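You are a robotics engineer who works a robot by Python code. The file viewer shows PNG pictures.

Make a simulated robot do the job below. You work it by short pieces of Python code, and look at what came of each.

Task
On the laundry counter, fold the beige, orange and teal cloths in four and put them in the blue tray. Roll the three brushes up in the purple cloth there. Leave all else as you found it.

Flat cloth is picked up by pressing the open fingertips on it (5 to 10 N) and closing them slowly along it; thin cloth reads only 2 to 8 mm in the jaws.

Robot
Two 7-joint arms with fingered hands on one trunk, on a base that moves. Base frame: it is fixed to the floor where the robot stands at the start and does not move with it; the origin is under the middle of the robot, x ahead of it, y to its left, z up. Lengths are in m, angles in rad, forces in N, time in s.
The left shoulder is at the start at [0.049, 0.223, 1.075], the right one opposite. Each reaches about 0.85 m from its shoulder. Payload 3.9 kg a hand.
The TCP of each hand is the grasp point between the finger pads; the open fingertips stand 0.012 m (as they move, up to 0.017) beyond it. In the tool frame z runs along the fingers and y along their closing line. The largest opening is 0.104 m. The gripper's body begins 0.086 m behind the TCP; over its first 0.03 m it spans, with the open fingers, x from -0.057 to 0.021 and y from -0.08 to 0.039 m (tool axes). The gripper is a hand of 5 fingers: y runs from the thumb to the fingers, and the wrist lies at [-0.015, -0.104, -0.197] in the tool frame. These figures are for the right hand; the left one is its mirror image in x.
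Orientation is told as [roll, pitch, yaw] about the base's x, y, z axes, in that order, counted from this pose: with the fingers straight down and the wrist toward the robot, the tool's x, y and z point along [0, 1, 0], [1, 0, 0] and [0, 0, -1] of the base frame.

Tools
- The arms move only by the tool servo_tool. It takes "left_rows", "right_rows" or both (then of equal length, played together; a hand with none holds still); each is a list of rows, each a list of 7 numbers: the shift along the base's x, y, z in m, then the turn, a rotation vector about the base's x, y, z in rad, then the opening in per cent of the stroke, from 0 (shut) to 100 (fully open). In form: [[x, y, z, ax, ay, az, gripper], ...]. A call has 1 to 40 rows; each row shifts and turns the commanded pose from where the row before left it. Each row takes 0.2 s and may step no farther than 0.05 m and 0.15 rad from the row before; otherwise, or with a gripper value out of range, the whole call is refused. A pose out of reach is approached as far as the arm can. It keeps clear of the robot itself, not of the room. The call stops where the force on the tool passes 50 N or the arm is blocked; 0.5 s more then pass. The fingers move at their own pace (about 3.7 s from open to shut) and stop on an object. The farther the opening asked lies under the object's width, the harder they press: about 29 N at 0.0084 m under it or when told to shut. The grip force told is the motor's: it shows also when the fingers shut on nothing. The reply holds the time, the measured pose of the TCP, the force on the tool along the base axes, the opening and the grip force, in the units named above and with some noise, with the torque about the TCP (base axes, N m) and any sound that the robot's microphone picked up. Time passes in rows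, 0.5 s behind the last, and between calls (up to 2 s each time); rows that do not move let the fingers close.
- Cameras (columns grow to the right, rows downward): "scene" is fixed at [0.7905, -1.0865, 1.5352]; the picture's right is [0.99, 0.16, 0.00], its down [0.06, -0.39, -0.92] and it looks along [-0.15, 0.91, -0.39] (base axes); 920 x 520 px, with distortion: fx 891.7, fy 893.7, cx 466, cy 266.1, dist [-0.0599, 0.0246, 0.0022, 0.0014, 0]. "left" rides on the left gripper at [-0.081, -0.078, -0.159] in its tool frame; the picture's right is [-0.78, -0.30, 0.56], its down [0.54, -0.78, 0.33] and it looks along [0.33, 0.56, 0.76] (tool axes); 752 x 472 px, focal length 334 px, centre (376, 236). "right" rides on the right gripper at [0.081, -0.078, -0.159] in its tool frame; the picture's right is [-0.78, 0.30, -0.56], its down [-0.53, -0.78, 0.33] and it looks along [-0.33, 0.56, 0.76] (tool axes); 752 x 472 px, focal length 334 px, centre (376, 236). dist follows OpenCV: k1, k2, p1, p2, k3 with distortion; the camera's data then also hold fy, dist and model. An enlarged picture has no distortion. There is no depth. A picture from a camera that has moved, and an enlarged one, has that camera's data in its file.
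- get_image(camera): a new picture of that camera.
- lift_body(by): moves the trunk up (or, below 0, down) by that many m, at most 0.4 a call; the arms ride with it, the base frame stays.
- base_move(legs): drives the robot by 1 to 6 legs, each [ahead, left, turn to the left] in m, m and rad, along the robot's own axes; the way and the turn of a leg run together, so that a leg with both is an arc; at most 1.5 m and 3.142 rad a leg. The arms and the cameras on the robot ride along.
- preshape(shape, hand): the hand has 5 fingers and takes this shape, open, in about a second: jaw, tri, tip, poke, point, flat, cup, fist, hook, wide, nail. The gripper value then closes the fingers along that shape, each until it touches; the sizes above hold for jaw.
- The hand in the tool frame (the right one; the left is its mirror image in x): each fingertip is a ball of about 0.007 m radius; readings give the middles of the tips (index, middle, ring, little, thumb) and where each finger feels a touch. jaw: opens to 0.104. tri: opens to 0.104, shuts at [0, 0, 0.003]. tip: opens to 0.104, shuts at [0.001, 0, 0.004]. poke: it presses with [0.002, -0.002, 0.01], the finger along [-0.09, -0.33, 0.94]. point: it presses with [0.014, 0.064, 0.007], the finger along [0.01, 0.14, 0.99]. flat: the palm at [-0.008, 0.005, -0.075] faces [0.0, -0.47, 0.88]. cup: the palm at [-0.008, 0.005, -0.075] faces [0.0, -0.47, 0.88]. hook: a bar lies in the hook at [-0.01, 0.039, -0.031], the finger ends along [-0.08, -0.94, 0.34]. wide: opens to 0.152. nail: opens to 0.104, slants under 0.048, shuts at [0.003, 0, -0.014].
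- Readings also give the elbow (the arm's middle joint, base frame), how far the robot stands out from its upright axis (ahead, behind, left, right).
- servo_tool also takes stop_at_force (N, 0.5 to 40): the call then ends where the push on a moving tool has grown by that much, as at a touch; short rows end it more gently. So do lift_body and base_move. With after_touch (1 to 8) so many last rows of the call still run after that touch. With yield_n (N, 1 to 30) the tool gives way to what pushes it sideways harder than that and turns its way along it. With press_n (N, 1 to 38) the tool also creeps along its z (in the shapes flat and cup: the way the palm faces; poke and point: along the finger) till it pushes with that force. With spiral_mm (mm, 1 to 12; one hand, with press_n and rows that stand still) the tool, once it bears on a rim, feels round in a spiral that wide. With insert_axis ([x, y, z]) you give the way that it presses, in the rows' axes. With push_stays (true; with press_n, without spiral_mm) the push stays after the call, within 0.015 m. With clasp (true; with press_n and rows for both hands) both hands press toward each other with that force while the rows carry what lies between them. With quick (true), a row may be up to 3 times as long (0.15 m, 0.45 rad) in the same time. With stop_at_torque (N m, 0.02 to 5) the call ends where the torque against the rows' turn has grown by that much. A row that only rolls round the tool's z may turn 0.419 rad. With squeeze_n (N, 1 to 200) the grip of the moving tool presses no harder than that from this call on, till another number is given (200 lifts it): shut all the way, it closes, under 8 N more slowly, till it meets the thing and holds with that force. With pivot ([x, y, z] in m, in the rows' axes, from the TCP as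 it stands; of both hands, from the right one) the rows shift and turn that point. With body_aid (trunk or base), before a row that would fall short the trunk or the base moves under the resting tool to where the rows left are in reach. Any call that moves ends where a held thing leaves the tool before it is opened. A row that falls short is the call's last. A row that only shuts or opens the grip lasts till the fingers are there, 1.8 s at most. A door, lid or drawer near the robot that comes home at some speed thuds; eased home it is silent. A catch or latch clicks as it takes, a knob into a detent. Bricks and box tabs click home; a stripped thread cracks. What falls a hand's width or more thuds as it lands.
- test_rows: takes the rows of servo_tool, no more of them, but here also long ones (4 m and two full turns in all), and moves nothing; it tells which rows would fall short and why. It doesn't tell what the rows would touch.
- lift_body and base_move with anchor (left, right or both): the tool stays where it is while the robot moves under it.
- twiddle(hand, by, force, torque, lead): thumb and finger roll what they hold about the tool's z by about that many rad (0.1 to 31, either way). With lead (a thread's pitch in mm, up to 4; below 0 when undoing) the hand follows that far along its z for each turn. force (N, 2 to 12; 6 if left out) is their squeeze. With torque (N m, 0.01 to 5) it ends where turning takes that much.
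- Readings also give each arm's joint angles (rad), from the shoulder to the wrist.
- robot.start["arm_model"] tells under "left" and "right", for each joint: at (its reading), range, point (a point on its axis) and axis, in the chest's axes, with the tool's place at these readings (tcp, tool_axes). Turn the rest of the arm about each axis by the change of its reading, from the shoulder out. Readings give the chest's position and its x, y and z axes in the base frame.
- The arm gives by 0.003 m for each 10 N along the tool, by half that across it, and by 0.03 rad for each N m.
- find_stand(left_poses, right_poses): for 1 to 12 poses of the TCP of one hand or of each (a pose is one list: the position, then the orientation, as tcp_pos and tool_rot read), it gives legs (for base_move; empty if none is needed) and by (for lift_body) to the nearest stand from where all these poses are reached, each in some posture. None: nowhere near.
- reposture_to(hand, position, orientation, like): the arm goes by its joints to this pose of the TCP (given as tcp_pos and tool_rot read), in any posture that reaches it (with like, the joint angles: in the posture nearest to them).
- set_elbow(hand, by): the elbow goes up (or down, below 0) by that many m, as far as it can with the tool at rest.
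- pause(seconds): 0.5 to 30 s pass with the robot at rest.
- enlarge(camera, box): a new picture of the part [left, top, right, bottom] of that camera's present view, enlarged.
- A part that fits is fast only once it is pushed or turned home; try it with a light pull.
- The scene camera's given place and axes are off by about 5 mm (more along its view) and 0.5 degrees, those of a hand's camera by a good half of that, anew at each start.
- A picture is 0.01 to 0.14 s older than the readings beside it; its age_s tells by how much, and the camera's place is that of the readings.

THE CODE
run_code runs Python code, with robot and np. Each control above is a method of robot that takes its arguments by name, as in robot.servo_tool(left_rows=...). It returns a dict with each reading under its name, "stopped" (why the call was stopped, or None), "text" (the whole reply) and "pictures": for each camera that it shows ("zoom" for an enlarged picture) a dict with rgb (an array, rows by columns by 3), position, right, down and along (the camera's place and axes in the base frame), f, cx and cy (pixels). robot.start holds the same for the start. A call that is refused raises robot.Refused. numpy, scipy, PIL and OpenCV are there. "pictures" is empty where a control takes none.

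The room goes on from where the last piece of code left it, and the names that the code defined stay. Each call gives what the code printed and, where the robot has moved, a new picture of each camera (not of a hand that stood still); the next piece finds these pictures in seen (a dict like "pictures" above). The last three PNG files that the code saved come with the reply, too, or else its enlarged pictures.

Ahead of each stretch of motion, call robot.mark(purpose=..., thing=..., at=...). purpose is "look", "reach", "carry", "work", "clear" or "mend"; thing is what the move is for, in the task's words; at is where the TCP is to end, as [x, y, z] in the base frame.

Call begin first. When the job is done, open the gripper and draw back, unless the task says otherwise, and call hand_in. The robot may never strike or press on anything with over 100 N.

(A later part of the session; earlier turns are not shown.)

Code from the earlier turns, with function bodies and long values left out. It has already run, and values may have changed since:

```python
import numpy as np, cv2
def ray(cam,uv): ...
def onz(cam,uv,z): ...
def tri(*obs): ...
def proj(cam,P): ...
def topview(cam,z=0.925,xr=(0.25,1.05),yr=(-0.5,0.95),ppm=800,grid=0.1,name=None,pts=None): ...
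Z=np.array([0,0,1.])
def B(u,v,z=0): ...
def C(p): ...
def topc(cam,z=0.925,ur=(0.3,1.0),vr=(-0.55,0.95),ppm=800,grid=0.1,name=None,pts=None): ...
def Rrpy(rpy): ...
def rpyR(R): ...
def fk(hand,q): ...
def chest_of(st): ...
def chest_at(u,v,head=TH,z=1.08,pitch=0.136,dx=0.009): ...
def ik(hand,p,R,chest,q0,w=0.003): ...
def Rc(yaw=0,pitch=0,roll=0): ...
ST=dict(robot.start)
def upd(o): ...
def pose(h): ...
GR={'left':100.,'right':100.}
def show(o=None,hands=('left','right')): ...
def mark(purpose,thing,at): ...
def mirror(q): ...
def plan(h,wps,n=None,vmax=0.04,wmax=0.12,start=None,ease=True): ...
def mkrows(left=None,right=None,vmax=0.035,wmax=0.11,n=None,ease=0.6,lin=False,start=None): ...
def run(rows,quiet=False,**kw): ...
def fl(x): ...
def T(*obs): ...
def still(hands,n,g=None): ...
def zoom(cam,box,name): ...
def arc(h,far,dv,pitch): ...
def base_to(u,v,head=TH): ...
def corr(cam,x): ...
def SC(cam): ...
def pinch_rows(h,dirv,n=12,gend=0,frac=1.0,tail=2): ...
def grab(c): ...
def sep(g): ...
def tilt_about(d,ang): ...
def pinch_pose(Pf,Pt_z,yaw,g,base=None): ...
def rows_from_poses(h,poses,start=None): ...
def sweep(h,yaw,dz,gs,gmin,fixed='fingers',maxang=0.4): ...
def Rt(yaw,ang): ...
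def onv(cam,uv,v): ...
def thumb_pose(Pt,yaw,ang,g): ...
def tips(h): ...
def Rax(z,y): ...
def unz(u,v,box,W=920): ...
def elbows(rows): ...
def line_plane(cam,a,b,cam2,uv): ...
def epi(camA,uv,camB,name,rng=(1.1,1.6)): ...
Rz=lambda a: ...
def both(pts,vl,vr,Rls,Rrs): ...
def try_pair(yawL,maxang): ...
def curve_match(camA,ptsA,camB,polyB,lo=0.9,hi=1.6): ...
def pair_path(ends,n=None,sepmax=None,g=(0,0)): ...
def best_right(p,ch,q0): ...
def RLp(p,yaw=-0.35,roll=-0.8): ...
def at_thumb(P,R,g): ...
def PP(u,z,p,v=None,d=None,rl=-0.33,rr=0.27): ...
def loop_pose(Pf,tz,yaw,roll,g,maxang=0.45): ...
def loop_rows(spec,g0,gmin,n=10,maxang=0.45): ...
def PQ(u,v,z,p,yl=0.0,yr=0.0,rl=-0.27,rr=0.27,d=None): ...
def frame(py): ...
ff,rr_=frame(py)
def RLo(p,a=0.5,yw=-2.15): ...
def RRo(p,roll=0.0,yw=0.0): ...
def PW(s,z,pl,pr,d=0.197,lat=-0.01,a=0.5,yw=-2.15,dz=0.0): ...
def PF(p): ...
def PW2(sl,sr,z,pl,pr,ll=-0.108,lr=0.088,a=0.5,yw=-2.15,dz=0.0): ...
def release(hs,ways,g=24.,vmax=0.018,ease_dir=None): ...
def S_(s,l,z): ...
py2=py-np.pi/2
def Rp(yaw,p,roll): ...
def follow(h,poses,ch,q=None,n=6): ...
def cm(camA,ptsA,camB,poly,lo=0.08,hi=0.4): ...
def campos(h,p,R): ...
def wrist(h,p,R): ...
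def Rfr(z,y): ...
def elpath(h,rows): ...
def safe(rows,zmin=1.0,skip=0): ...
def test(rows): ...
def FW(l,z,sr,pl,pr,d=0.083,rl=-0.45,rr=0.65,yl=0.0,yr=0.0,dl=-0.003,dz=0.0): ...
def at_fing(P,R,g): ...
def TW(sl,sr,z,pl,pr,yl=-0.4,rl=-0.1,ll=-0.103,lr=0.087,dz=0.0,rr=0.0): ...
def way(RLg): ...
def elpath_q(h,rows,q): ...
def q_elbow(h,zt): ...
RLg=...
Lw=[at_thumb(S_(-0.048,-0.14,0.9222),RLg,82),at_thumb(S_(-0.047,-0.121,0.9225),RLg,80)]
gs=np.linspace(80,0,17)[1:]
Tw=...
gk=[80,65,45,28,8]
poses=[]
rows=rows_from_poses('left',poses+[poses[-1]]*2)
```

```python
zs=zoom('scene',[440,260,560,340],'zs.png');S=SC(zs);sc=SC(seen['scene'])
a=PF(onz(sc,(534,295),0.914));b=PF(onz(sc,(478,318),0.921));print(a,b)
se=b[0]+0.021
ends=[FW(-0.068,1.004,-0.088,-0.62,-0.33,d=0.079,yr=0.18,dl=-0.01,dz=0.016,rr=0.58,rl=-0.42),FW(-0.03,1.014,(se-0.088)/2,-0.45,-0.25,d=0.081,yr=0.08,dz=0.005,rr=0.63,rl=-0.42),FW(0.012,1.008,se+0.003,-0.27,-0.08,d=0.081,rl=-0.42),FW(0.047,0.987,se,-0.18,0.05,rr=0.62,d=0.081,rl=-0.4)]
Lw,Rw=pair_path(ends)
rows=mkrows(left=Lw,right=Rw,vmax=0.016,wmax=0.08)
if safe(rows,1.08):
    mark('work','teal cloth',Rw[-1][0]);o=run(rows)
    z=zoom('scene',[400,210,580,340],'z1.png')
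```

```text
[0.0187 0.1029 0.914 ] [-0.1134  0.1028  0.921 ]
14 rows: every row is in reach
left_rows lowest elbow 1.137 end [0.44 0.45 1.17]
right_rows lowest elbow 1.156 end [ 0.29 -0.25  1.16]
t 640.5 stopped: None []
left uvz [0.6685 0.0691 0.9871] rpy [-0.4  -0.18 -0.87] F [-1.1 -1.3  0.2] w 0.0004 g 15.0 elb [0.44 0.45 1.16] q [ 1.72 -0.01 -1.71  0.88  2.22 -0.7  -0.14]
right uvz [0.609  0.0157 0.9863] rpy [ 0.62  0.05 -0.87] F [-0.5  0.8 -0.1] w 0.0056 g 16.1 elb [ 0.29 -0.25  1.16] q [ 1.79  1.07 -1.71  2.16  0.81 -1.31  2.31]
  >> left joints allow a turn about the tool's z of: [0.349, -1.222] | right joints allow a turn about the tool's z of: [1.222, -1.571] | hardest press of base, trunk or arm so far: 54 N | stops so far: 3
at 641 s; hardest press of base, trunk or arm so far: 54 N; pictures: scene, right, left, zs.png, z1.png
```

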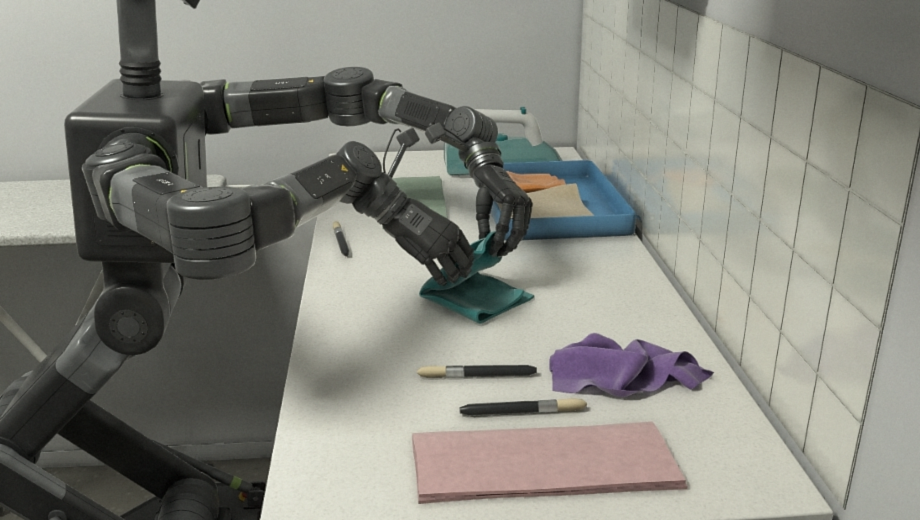

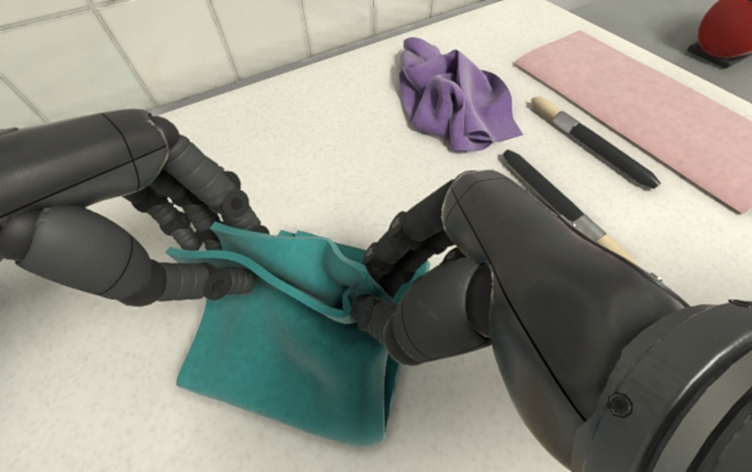

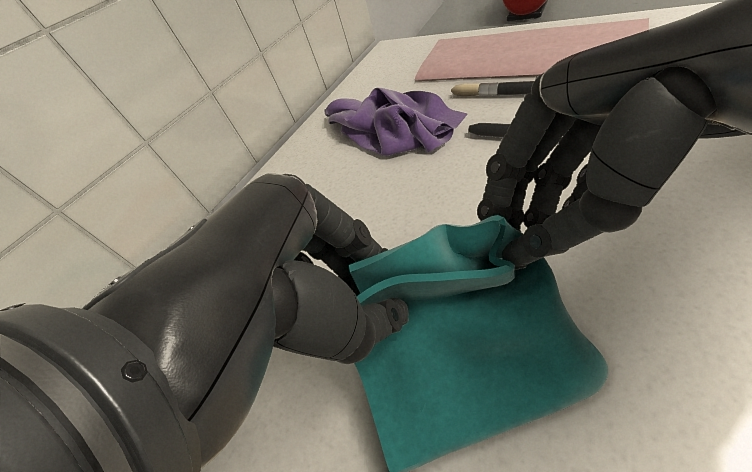

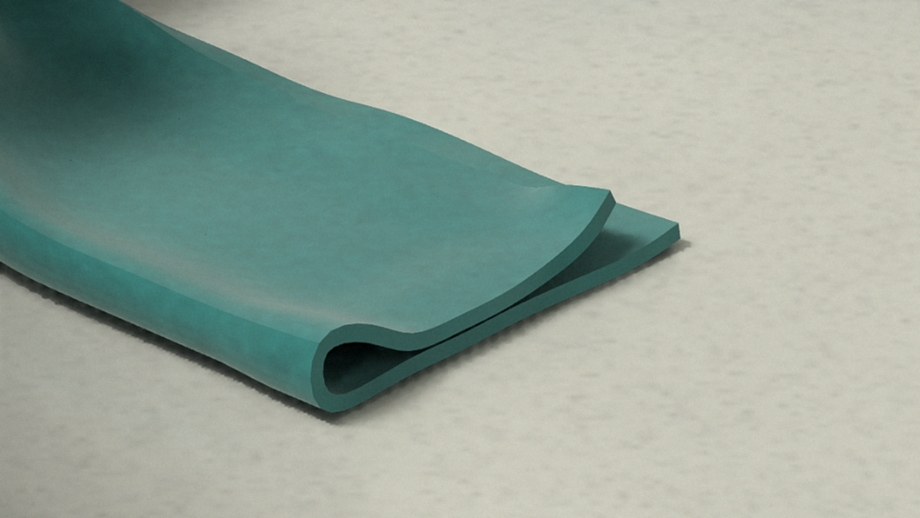

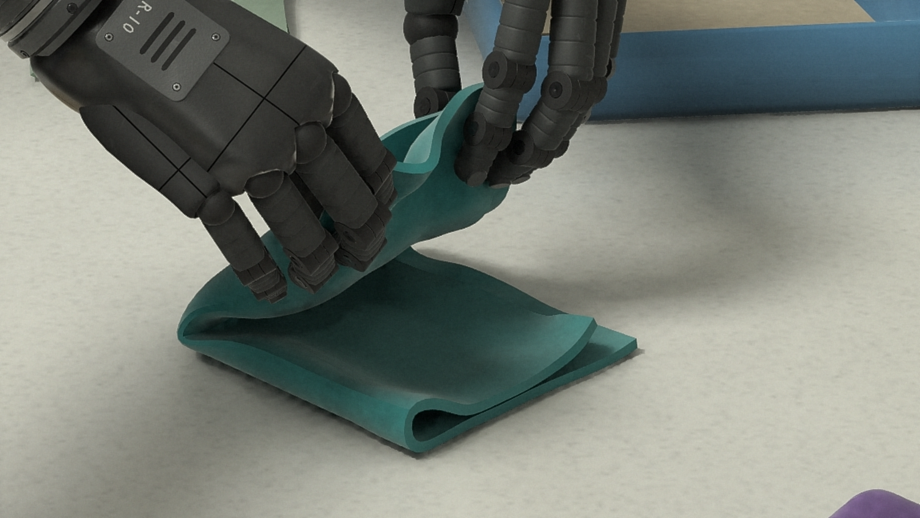

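```python
Lc=seen['left'];Rr_=seen['right'];zc=SC(z)
p,e=tri((Lc,(391,472)),(Rr_,(177,383)));print('fold open side',PF(p),e)
p,e=tri((Lc,(608,372)),(Rr_,(380,446)),(zc,(178,335)));print('fold closed side',PF(p),e)
print('far',PF(onz(zc,(636,338),0.914)),PF(onz(zc,(405,428),0.921)))
Lw,Rw=pair_path([FW(0.066,0.957,se-0.002,-0.1,0.18,rr=0.58,rl=-0.38,d=0.081,dl=-0.004)])
rows=mkrows(left=Lw,right=Rw,vmax=0.012,wmax=0.08)
if safe(rows,1.08):
    mark('work','teal cloth',Rw[-1][0]);o=run(rows)
    z=zoom('scene',[400,220,580,340],'z1.png')
```

```text
fold open side [ 0.0162 -0.027   0.9387] [0.0007, 0.0007]
fold closed side [-0.1182 -0.0188  0.923 ] [0.0018, 0.0015, 0.0014]
far [0.0191 0.1029 0.914 ] [-0.1141  0.0998  0.921 ]
4 rows: every row is in reach
left_rows lowest elbow 1.141 end [0.44 0.4  1.14]
right_rows lowest elbow 1.15 end [ 0.29 -0.25  1.15]
t 641.9 stopped: None []
left uvz [0.6791 0.0556 0.9575] rpy [-0.38 -0.11 -0.87] F [-1.1 -1.6  0.2] w 0.0004 g 15.3 elb [0.43 0.4  1.14] q [ 1.66 -0.16 -1.7   0.62  2.22 -0.82 -0.22]
right uvz [0.6184 0.0003 0.9574] rpy [ 0.57  0.19 -0.87] F [-0.6  1.2  0.1] w 0.0056 g 16.3 elb [ 0.28 -0.25  1.15] q [ 1.75  1.08 -1.71  2.04  0.95 -1.22  2.2 ]
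  >> left joints allow a turn about the tool's z of: [0.175, -1.047] | right joints allow a turn about the tool's z of: [1.396, -1.222] | hardest press of base, trunk or arm so far: 54 N | stops so far: 3
at 642 s; hardest press of base, trunk or arm so far: 54 N; pictures: scene, right, left, z1.png
```

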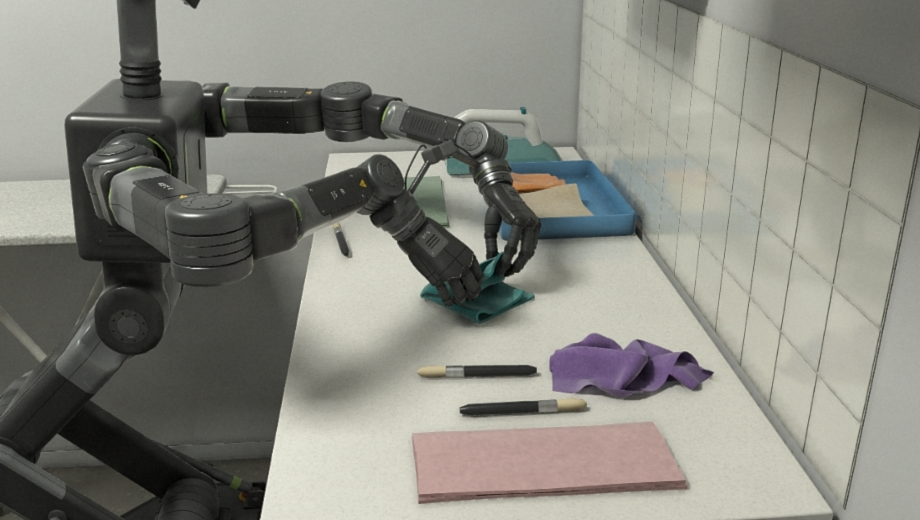

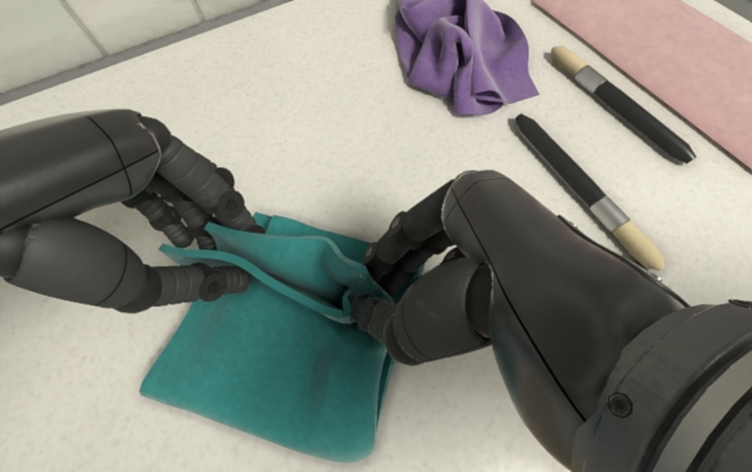

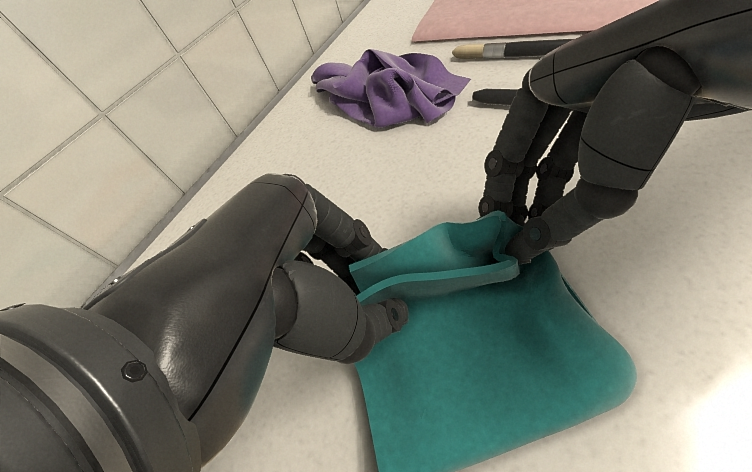

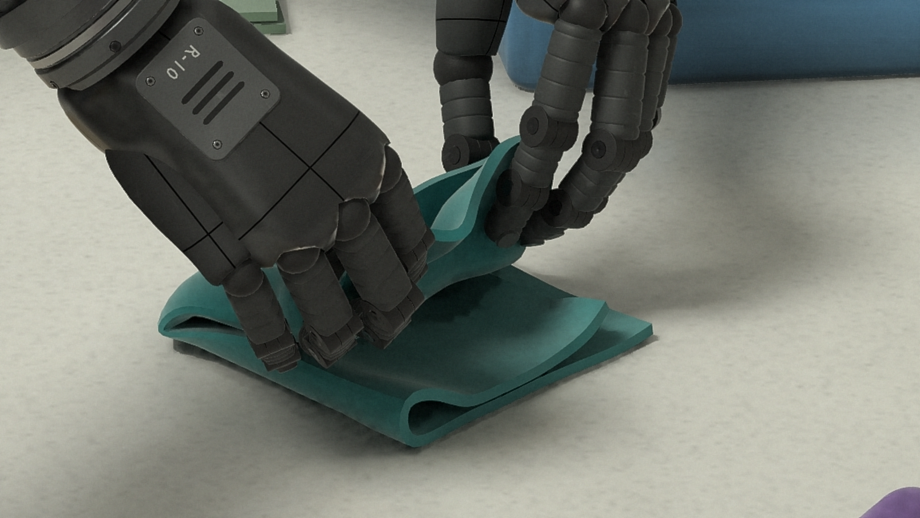

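```python
pl,Rl=pose('left');pr,Rr=pose('right');sl=PF(pl)[0];sr=PF(pr)[0]
Lw=[(S_(sl,0.081,0.957),Rp(py2,-0.18,-0.36),28),(S_(sl,0.099,0.956),Rp(py2,-0.28,-0.33),46),(S_(sl-0.002,0.098,0.985),Rp(py2,-0.36,-0.3),50),(S_(-0.035,0.045,1.03),Rp(py2,-0.35,-0.2),56)]
Rw=[(S_(sr,0.084,0.958),Rr,28),(S_(sr-0.001,0.101,0.959),Rr,46),(S_(sr-0.005,0.103,0.988),Rp(py2,0.12,0.55),50),(S_(-0.15,0.10,1.04),Rp(py2+0.15,0.0,0.45),50)]
r1=mkrows(left=Lw[:2],right=Rw[:2],n=9,ease=0)
old=dict(GR);GR.update(left=46,right=46)
r2=mkrows(left=Lw[2:],right=Rw[2:],vmax=0.02,start={'left':Lw[1][:2],'right':Rw[1][:2]});GR.update(old)
rows={k:r1[k]+r2[k] for k in r1}
if safe(rows,1.08):
    mark('clear','teal cloth',Lw[-1][0]);o=run(rows)
    z=zoom('scene',[400,230,580,350],'z1.png')
```

```text
15 rows: every row is in reach
left_rows lowest elbow 1.121 end [0.43 0.46 1.24]
right_rows lowest elbow 1.149 end [ 0.24 -0.28  1.17]
t 645.3 stopped: None []
left uvz [0.6505 0.0537 1.0294] rpy [-0.2  -0.34 -0.86] F [-0.9 -0.9  0.1] w 0.0568 g 0.1 elb [0.43 0.47 1.21] q [ 1.9   0.06 -1.85  1.22  1.82 -0.41  0.33]
right uvz [ 0.5996 -0.0624  1.0398] rpy [ 0.45  0.   -0.72] F [-0.8  0.4  0. ] w 0.0512 g 0.1 elb [ 0.24 -0.27  1.17] q [ 1.94  1.23 -1.66  2.05  1.09 -1.3   1.75]
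  >> left joints allow a turn about the tool's z of: [0.0, 0.0] | right joints allow a turn about the tool's z of: [1.745, -4.014] | hardest press of base, trunk or arm so far: 54 N | stops so far: 3
at 645 s; hardest press of base, trunk or arm so far: 54 N; pictures: scene, right, left, z1.png
```

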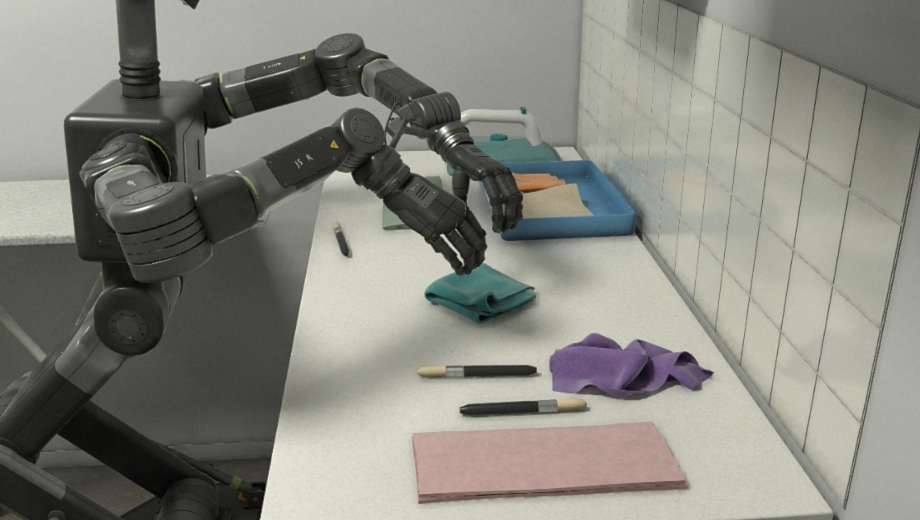

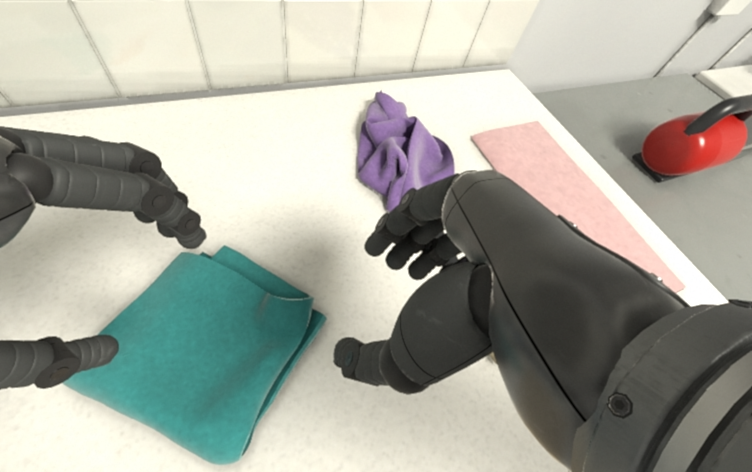

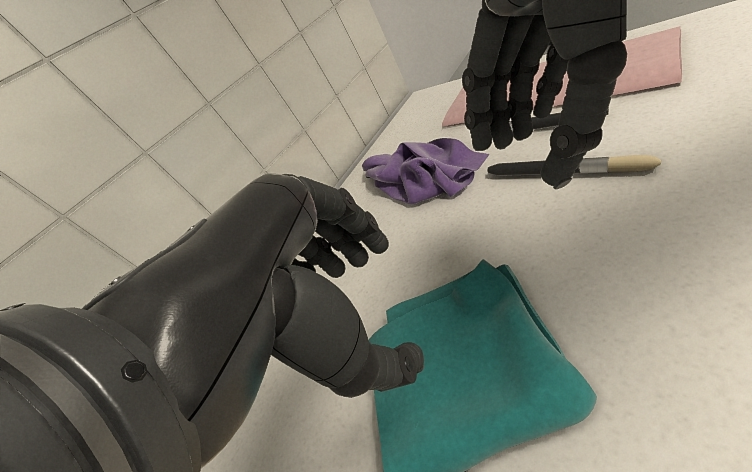

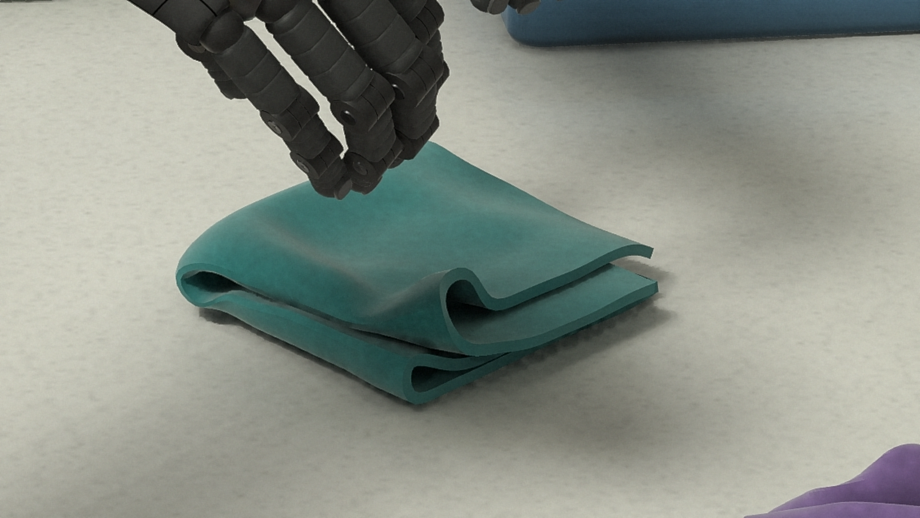

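```python
zc=SC(z);Rr_=seen['right'];Lc=seen['left']
p,e=tri((Lc,(596,400)),(Rr_,(230,463)),(zc,(176,278)));c1=PF(p);print('fold closed side',c1,e)
c2=PF(onz(Rr_,(65,385),0.932));cm_=PF(onz(Rr_,(140,420),0.928));print('open side',c2,'middle',cm_)
spec={'left':(S_((c1[0]+c2[0])/2-0.003,cm_[1]+0.043,0.9385),0.9197,py2,0.0)}
first,r2=loop_rows(spec,58,18,maxang=0.55)
p1,R1=first['left']
r1=mkrows(left=[(p1+0.045*Z+0.004*rr_,R1,58),(p1,R1,58)],vmax=0.022)
al={'left_rows':r1['left_rows']+r2['left_rows']}
if safe(al,1.08):
    mark('reach','teal cloth',p1);o=run(r1);print([PF(B(*t)).tolist() for t in tips('left')])
    z=zoom('scene',[400,230,580,350],'z1.png')
```

```text
fold closed side [-0.1161 -0.0079  0.9264] [0.0021, 0.0035, 0.0029]
open side [ 0.0157 -0.0199  0.932 ] middle [-0.0423 -0.0145  0.928 ]
19 rows: every row is in reach
left_rows lowest elbow 1.11 end [0.44 0.51 1.11]
t 647.1 stopped: None [('left_touch', [None, None, None, None, [-0.0032, -0.0412, 0.0107]])]
left uvz [0.6031 0.0828 0.9326] rpy [ 0.   -0.27 -0.88] F [-0.8 -0.1  1.5] w 0.0592 g 0.1 elb [0.43 0.48 1.21] q [ 1.9   0.07 -2.02  1.54  0.95 -0.47  1.16]
  >> left_touch: [-, -, -, -, [-0.0032, -0.0412, 0.0107]] | left joints allow a turn about the tool's z of: [1.571, -1.92] | hardest press of base, trunk or arm so far: 54 N | stops so far: 3
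[[-0.0594, 0.0286, 0.9392], [-0.0429, 0.0291, 0.9389], [-0.0264, 0.0286, 0.9413], [-0.0106, 0.0282, 0.9549], [-0.0532, -0.044, 0.9197]]
at 647 s; hardest press of base, trunk or arm so far: 54 N; pictures: scene, left, z1.png
```

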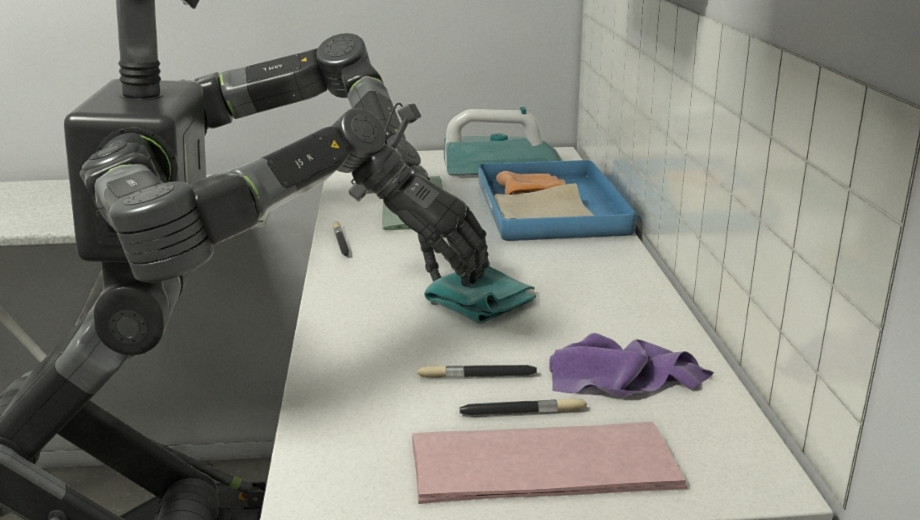

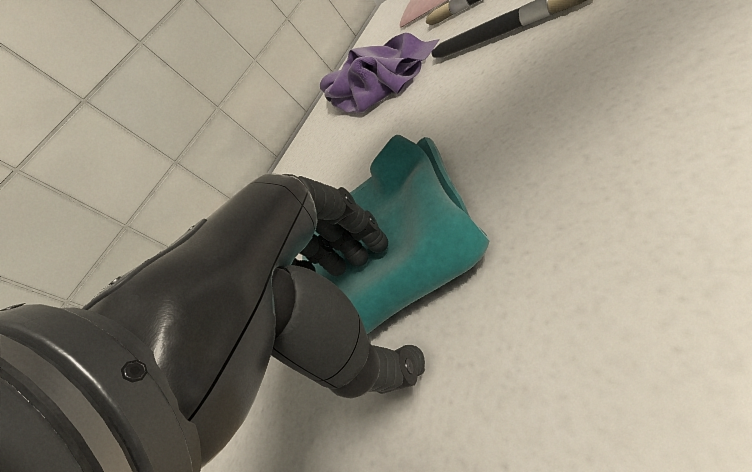

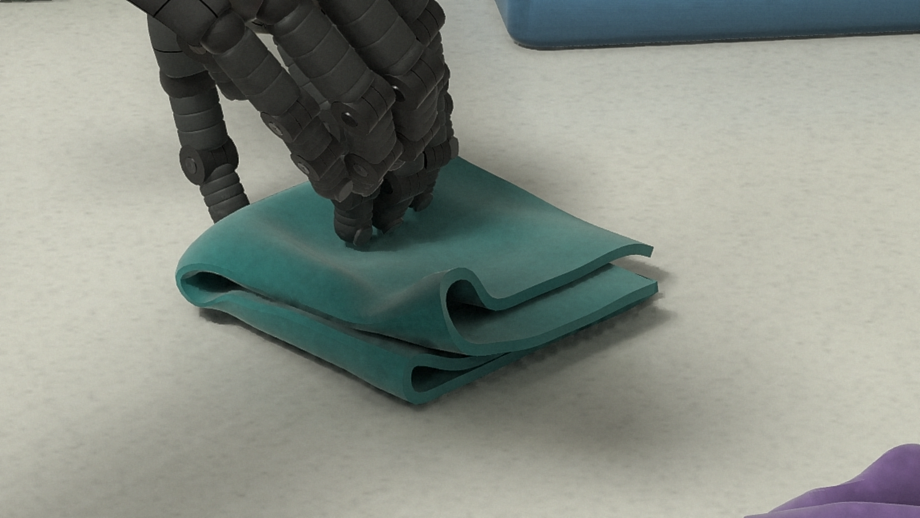

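```python
mark('work','teal cloth',first['left'][0])
o=run(r2,squeeze_n=18)
z0=zoom('left',[280,130,560,420],'z0.png')
if ST['left_width']>0.010:
    Lw=[(B(0.624,0.06,0.985),Rp(py2,-0.62,0),0),(B(0.645,0.10,1.08),Rp(-0.78,-0.65,0),0),(B(0.74,0.25,1.14),Rp(-0.42,-0.65,0),0),(B(0.83,0.37,1.135),Rp(-0.1,-0.68,0),0),(B(0.865,0.39,1.118),Rp(0,-0.7,0),0)]
    rows=mkrows(left=Lw,vmax=0.03)
    if safe(rows,1.08):
        mark('carry','teal cloth',Lw[-1][0]);o=run(rows)
        z=zoom('scene',[480,80,660,250],'z1.png')
```

```text
t 650.4 stopped: None []
left uvz [0.6162 0.067  0.934 ] rpy [ 0.   -0.55 -0.88] F [-0.8 -0.7  2. ] w 0.0126 g 18.0 elb [0.44 0.51 1.11] q [ 1.59  0.18 -1.78  1.59  0.31 -0.54  1.36]
  >> left_mean force: [-0.55, -0.93, 1.72] | right_mean force: [-0.75, 0.76, 0.1] | left joints allow a turn about the tool's z of: [2.094, -2.443] | hardest press of base, trunk or arm so far: 54 N | stops so far: 3
21 rows: every row is in reach
left_rows lowest elbow 1.118 end [0.42 0.59 1.2 ]
t 655.2 stopped: None []
left uvz [0.8653 0.3899 1.1175] rpy [ 0.01 -0.7  -0.  ] F [-0.7  0.4  0.3] w 0.0096 g 17.7 elb [0.41 0.59 1.21] q [ 1.9   0.4  -1.83  1.15  0.57 -0.73  1.37]
  >> left joints allow a turn about the tool's z of: [0.524, -1.222] | hardest press of base, trunk or arm so far: 54 N | stops so far: 3
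at 656 s; hardest press of base, trunk or arm so far: 54 N; pictures: scene, left, z0.png, z1.png
```

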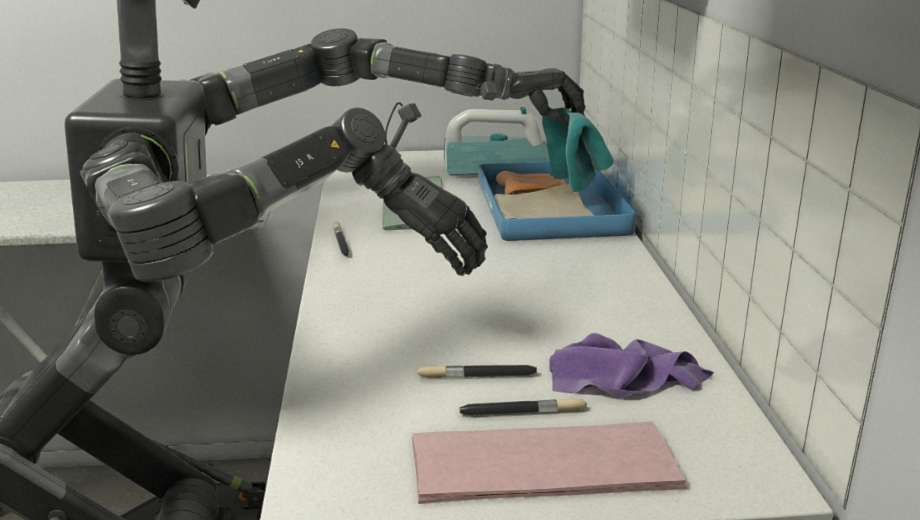

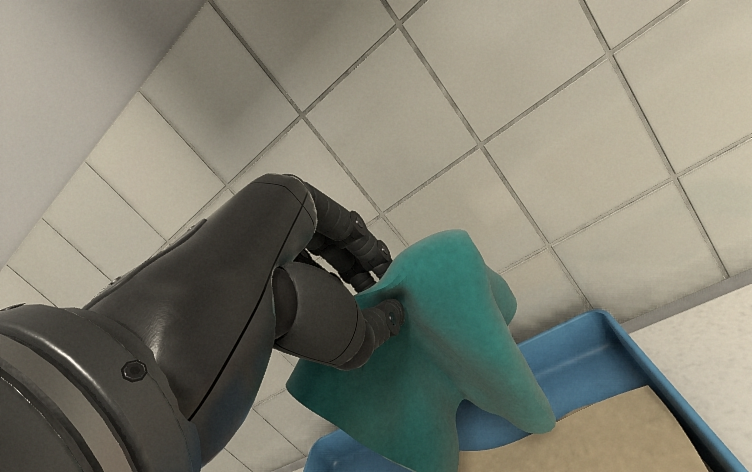

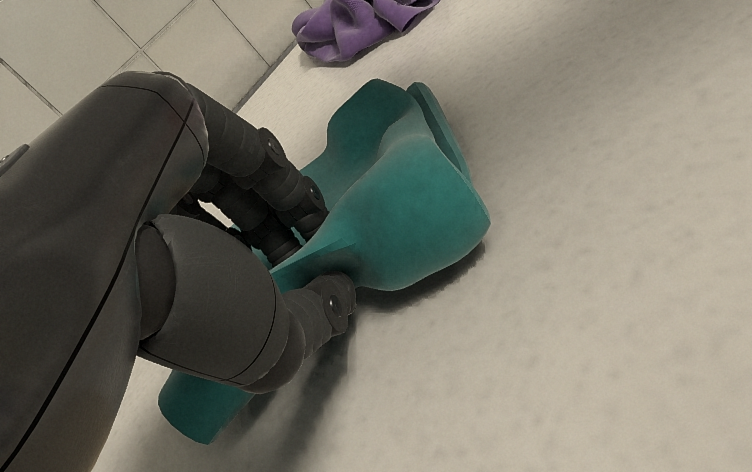

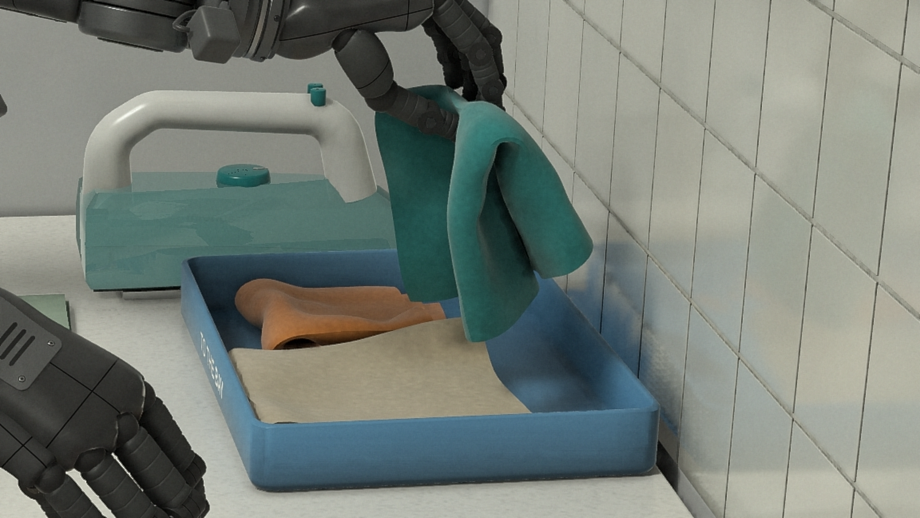

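```python
S=SC(z);Lc=seen['left'];print('bottom right',T((S,(472,341)),(Lc,(545,433))),'top half',T((S,(592,250)),(Lc,(517,303))))
v0=0.388
Lw=[(B(0.886,v0,1.092),Rp(0,-0.72,0),0),(B(0.855,v0,1.074),Rp(0,-0.72,0),0),(B(0.817,v0,1.046),Rp(0,-0.7,0),0),(B(0.79,v0,1.01),Rp(0,-0.65,0),0),(B(0.778,v0,0.975),Rp(0,-0.58,0),0)]
rows=mkrows(left=Lw,vmax=0.016)
if safe(rows,1.07):
    mark('carry','teal cloth',Lw[-1][0]);o=run(rows)
    z=zoom('scene',[470,130,640,250],'z1.png')
```

```text
bottom right (array([0.8652, 0.3656, 0.9761]), [0.0016, 0.0016]) top half (array([0.9273, 0.3388, 1.0362]), [0.0059, 0.0059])
15 rows: every row is in reach
left_rows lowest elbow 1.154 end [0.4  0.64 1.15]
t 660.2 stopped: None []
left uvz [0.7782 0.3889 0.9754] rpy [-0.01 -0.58 -0.  ] F [-0.8  0.3  0.8] w 0.0066 g 17.8 elb [0.4  0.64 1.15] q [ 1.71  0.58 -1.84  1.57  0.32 -0.93  1.62]
  >> left joints allow a turn about the tool's z of: [1.047, -2.269] | hardest press of base, trunk or arm so far: 54 N | stops so far: 3
at 660 s; hardest press of base, trunk or arm so far: 54 N; pictures: scene, left, z1.png
```

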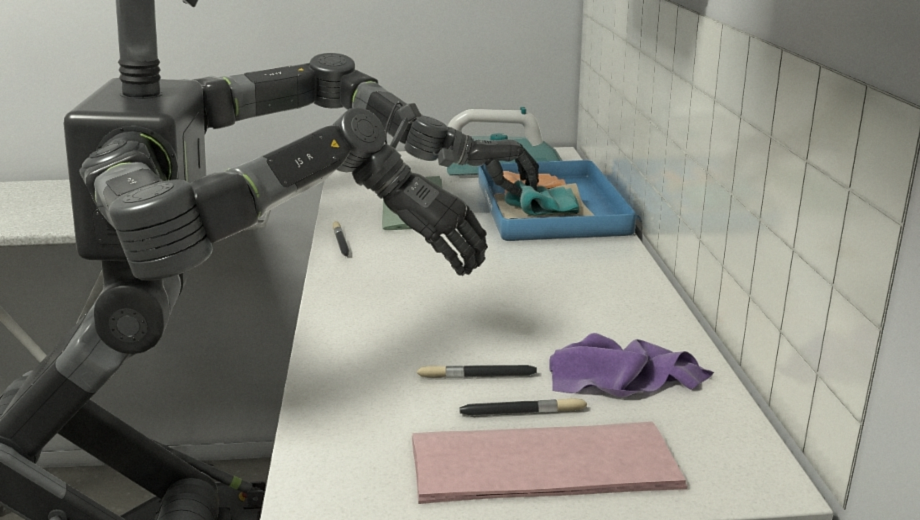

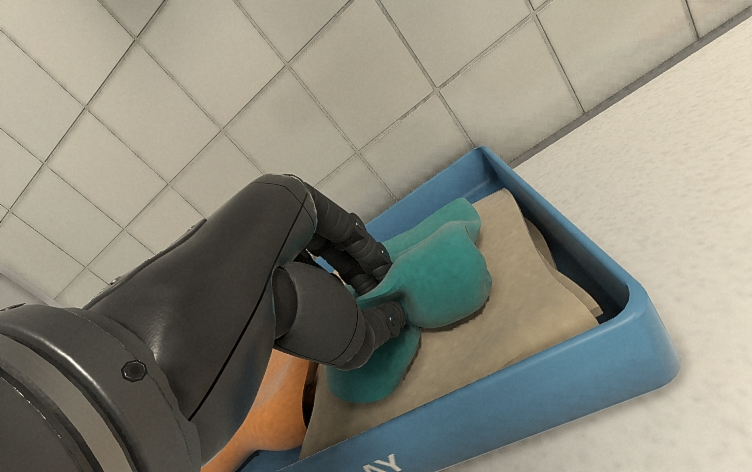

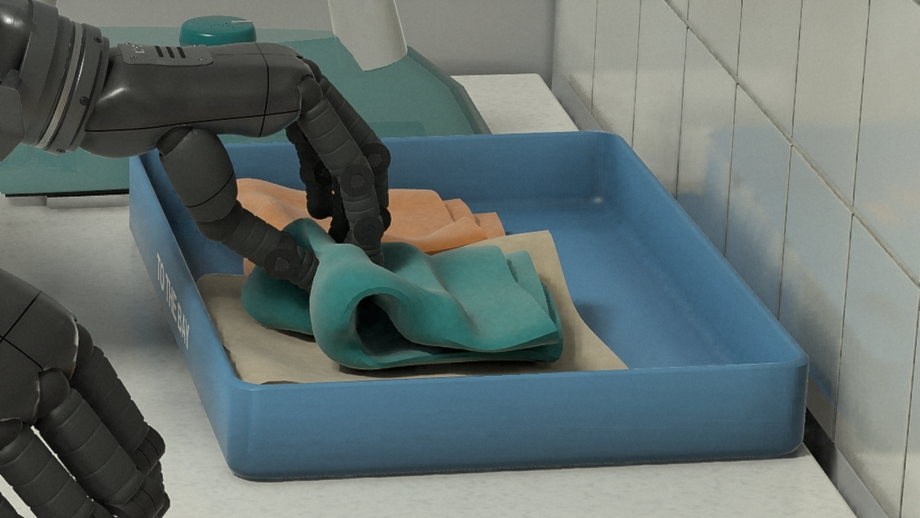

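```python
Lw=[(B(0.773,v0,0.972),Rp(0,-0.48,0),26),(B(0.768,v0,0.975),Rp(0,-0.32,0),44),(B(0.768,v0,1.005),Rp(0,-0.25,0),48),(B(0.74,0.40,1.07),Rp(-0.2,-0.15,0),48)]
r1=mkrows(left=Lw[:2],n=7,ease=0)
old=dict(GR);GR.update(left=44);r2=mkrows(left=Lw[2:],vmax=0.02,start={'left':Lw[1][:2]});GR.update(old)
rows={k:r1[k]+r2[k] for k in r1}
if safe(rows,1.07):
    mark('clear','teal cloth',Lw[-1][0]);o=run(rows)
    z=zoom('scene',[480,150,630,250],'z1.png');zl=zoom('left',[260,170,600,440],'zl.png')
```

```text
13 rows: every row is in reach
left_rows lowest elbow 1.155 end [0.39 0.64 1.22]
t 663.3 stopped: None []
left uvz [0.7398 0.3997 1.0697] rpy [ 0.   -0.14 -0.2 ] F [-1.  -0.6  0.3] w 0.0494 g 0.1 elb [0.38 0.64 1.23] q [ 2.    0.58 -1.77  1.38  1.37 -0.98  0.71]
  >> left joints allow a turn about the tool's z of: [1.396, -1.745] | hardest press of base, trunk or arm so far: 54 N | stops so far: 3
at 663 s; hardest press of base, trunk or arm so far: 54 N; pictures: scene, left, z1.png, zl.png
```

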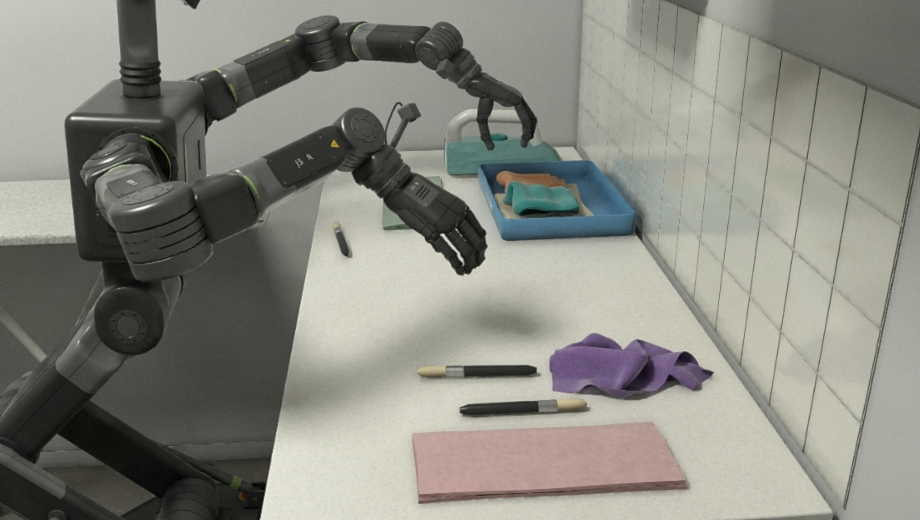

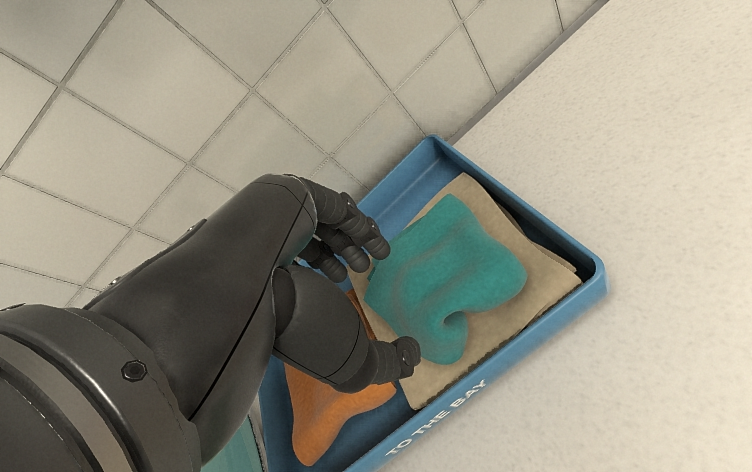

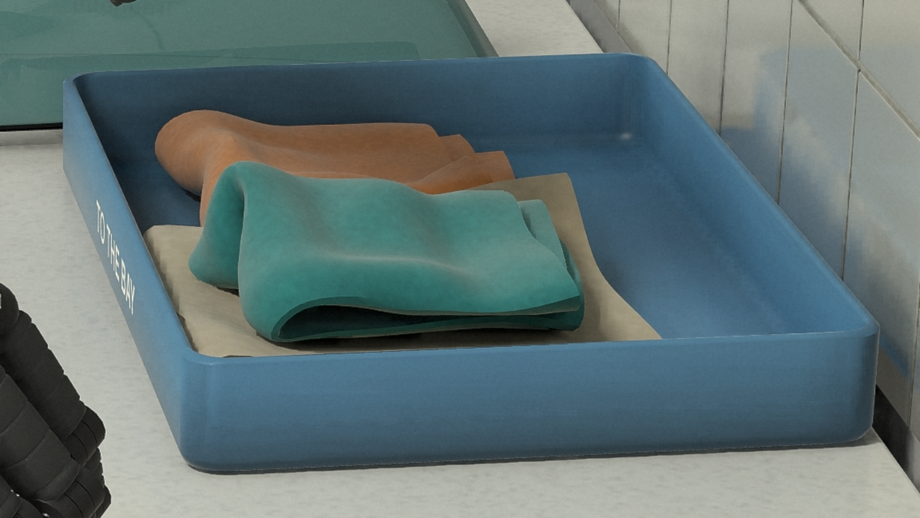

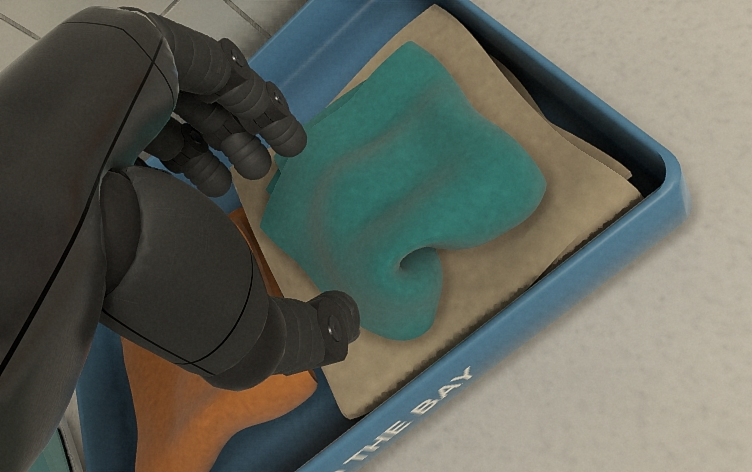

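```python
zl=zoom('left',[350,175,545,385],'zl.png')
im=topc(zl,z=0.958,ur=(0.70,0.94),vr=(0.28,0.50),ppm=3200,grid=0.02,name='t.png')
S=SC(z);Lc=seen['left']
print('left lobe',T((S,(189,265)),(Lc,(447,366))),'right lobe',T((S,(272,336)),(Lc,(527,276))),'far right',T((S,(580,300)),(Lc,(450,194))),'tunnel top',T((S,(243,195)),(Lc,(445,322))))
zr=zoom('right',[0,0,376,236],'zr.png')
```

```text
left lobe (array([0.7366, 0.4277, 0.9402]), [0.0027, 0.0027]) right lobe (array([0.7521, 0.3287, 0.9467]), [0.002, 0.002]) far right (array([0.8654, 0.3256, 0.958 ]), [0.0022, 0.0022]) tunnel top (array([0.751 , 0.3992, 0.9771]), [0.0012, 0.0012])
at 663 s; hardest press of base, trunk or arm so far: 54 N; pictures: zl.png, t.png, zr.png
```

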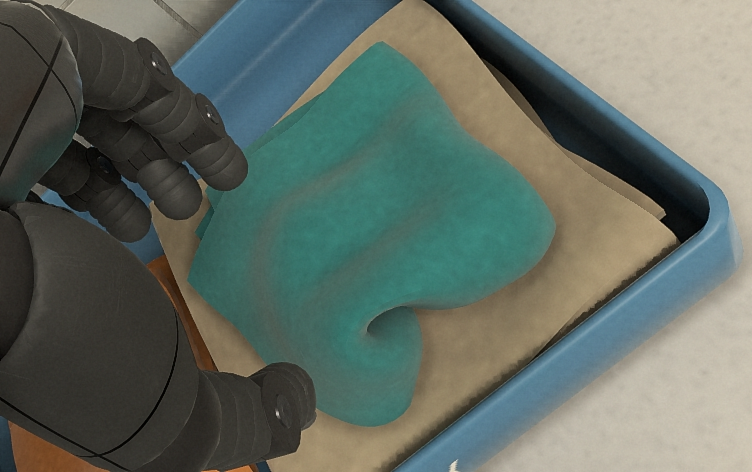

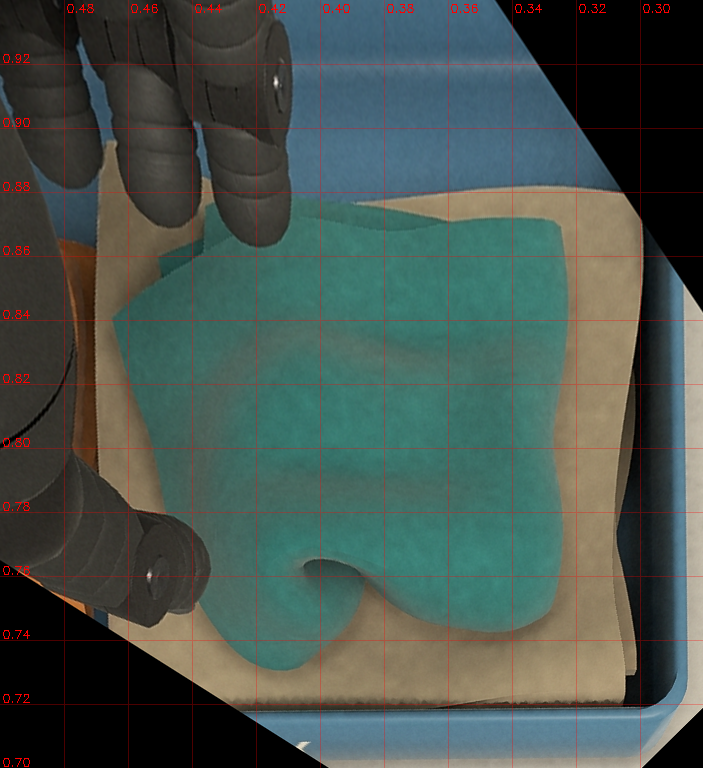

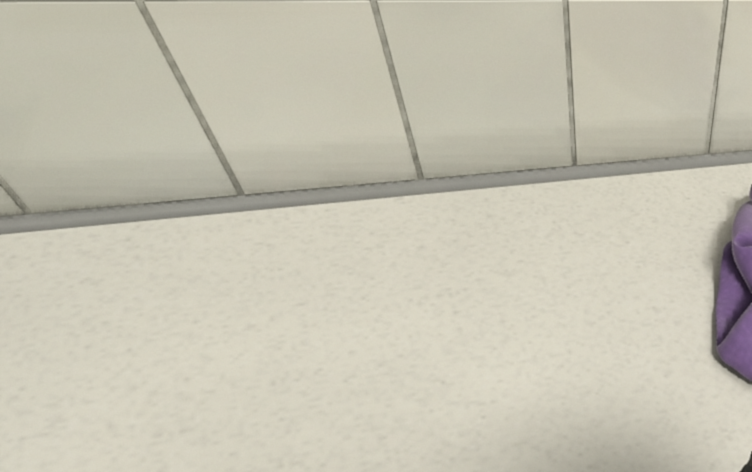

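```python
Rm=Rp(0,-0.58,0)
Lw=[at_thumb(B(0.738,0.378,0.995),Rm,72),at_thumb(B(0.741,0.376,0.952),Rm,72)]
r1=mkrows(left=Lw,vmax=0.02)
old=dict(GR);GR['left']=72
r2=mkrows(left=[at_thumb(B(0.744,0.40,0.952),Rm,72),at_thumb(B(0.745,0.424,0.954),Rm,72)],vmax=0.009,start={'left':Lw[-1][:2]});GR.update(old)
al={'left_rows':r1['left_rows']+r2['left_rows']}
if safe(al,1.08):
    mark('mend','teal cloth',Lw[-1][0]);o=run(r1);print(tips('left'))
    z0=zoom('left',[300,150,560,420],'z0.png')
    mark('mend','teal cloth',at_thumb(B(0.745,0.424,0.954),Rm,72)[0]);o=run(r2)
    z=zoom('scene',[480,150,630,250],'z1.png')
```

```text
15 rows: every row is in reach
left_rows lowest elbow 1.145 end [0.39 0.66 1.15]
t 665.5 stopped: None []
left uvz [0.7767 0.3757 0.9778] rpy [ 0.   -0.58 -0.  ] F [-0.8  0.3  0.7] w 0.075 g 0.1 elb [0.4  0.63 1.15] q [ 1.72  0.55 -1.84  1.56  0.34 -0.96  1.61]
  >> left joints allow a turn about the tool's z of: [1.047, -2.269] | hardest press of base, trunk or arm so far: 54 N | stops so far: 3
[[0.8159 0.3695 0.9985]
 [0.8154 0.3865 0.9985]
 [0.813  0.403  1.0015]
 [0.8069 0.419  1.0149]
 [0.7404 0.3758 0.9506]]
t 667.1 stopped: None []
left uvz [0.781  0.4242 0.9809] rpy [ 0.   -0.58 -0.  ] F [-0.8 -0.2  0.5] w 0.075 g 0.0 elb [0.38 0.66 1.16] q [ 1.74  0.65 -1.85  1.57  0.34 -0.87  1.58]
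  >> left joints allow a turn about the tool's z of: [2.269, -2.443] | hardest press of base, trunk or arm so far: 54 N | stops so far: 3
at 667 s; hardest press of base, trunk or arm so far: 54 N; pictures: scene, left, z0.png, z1.png
```

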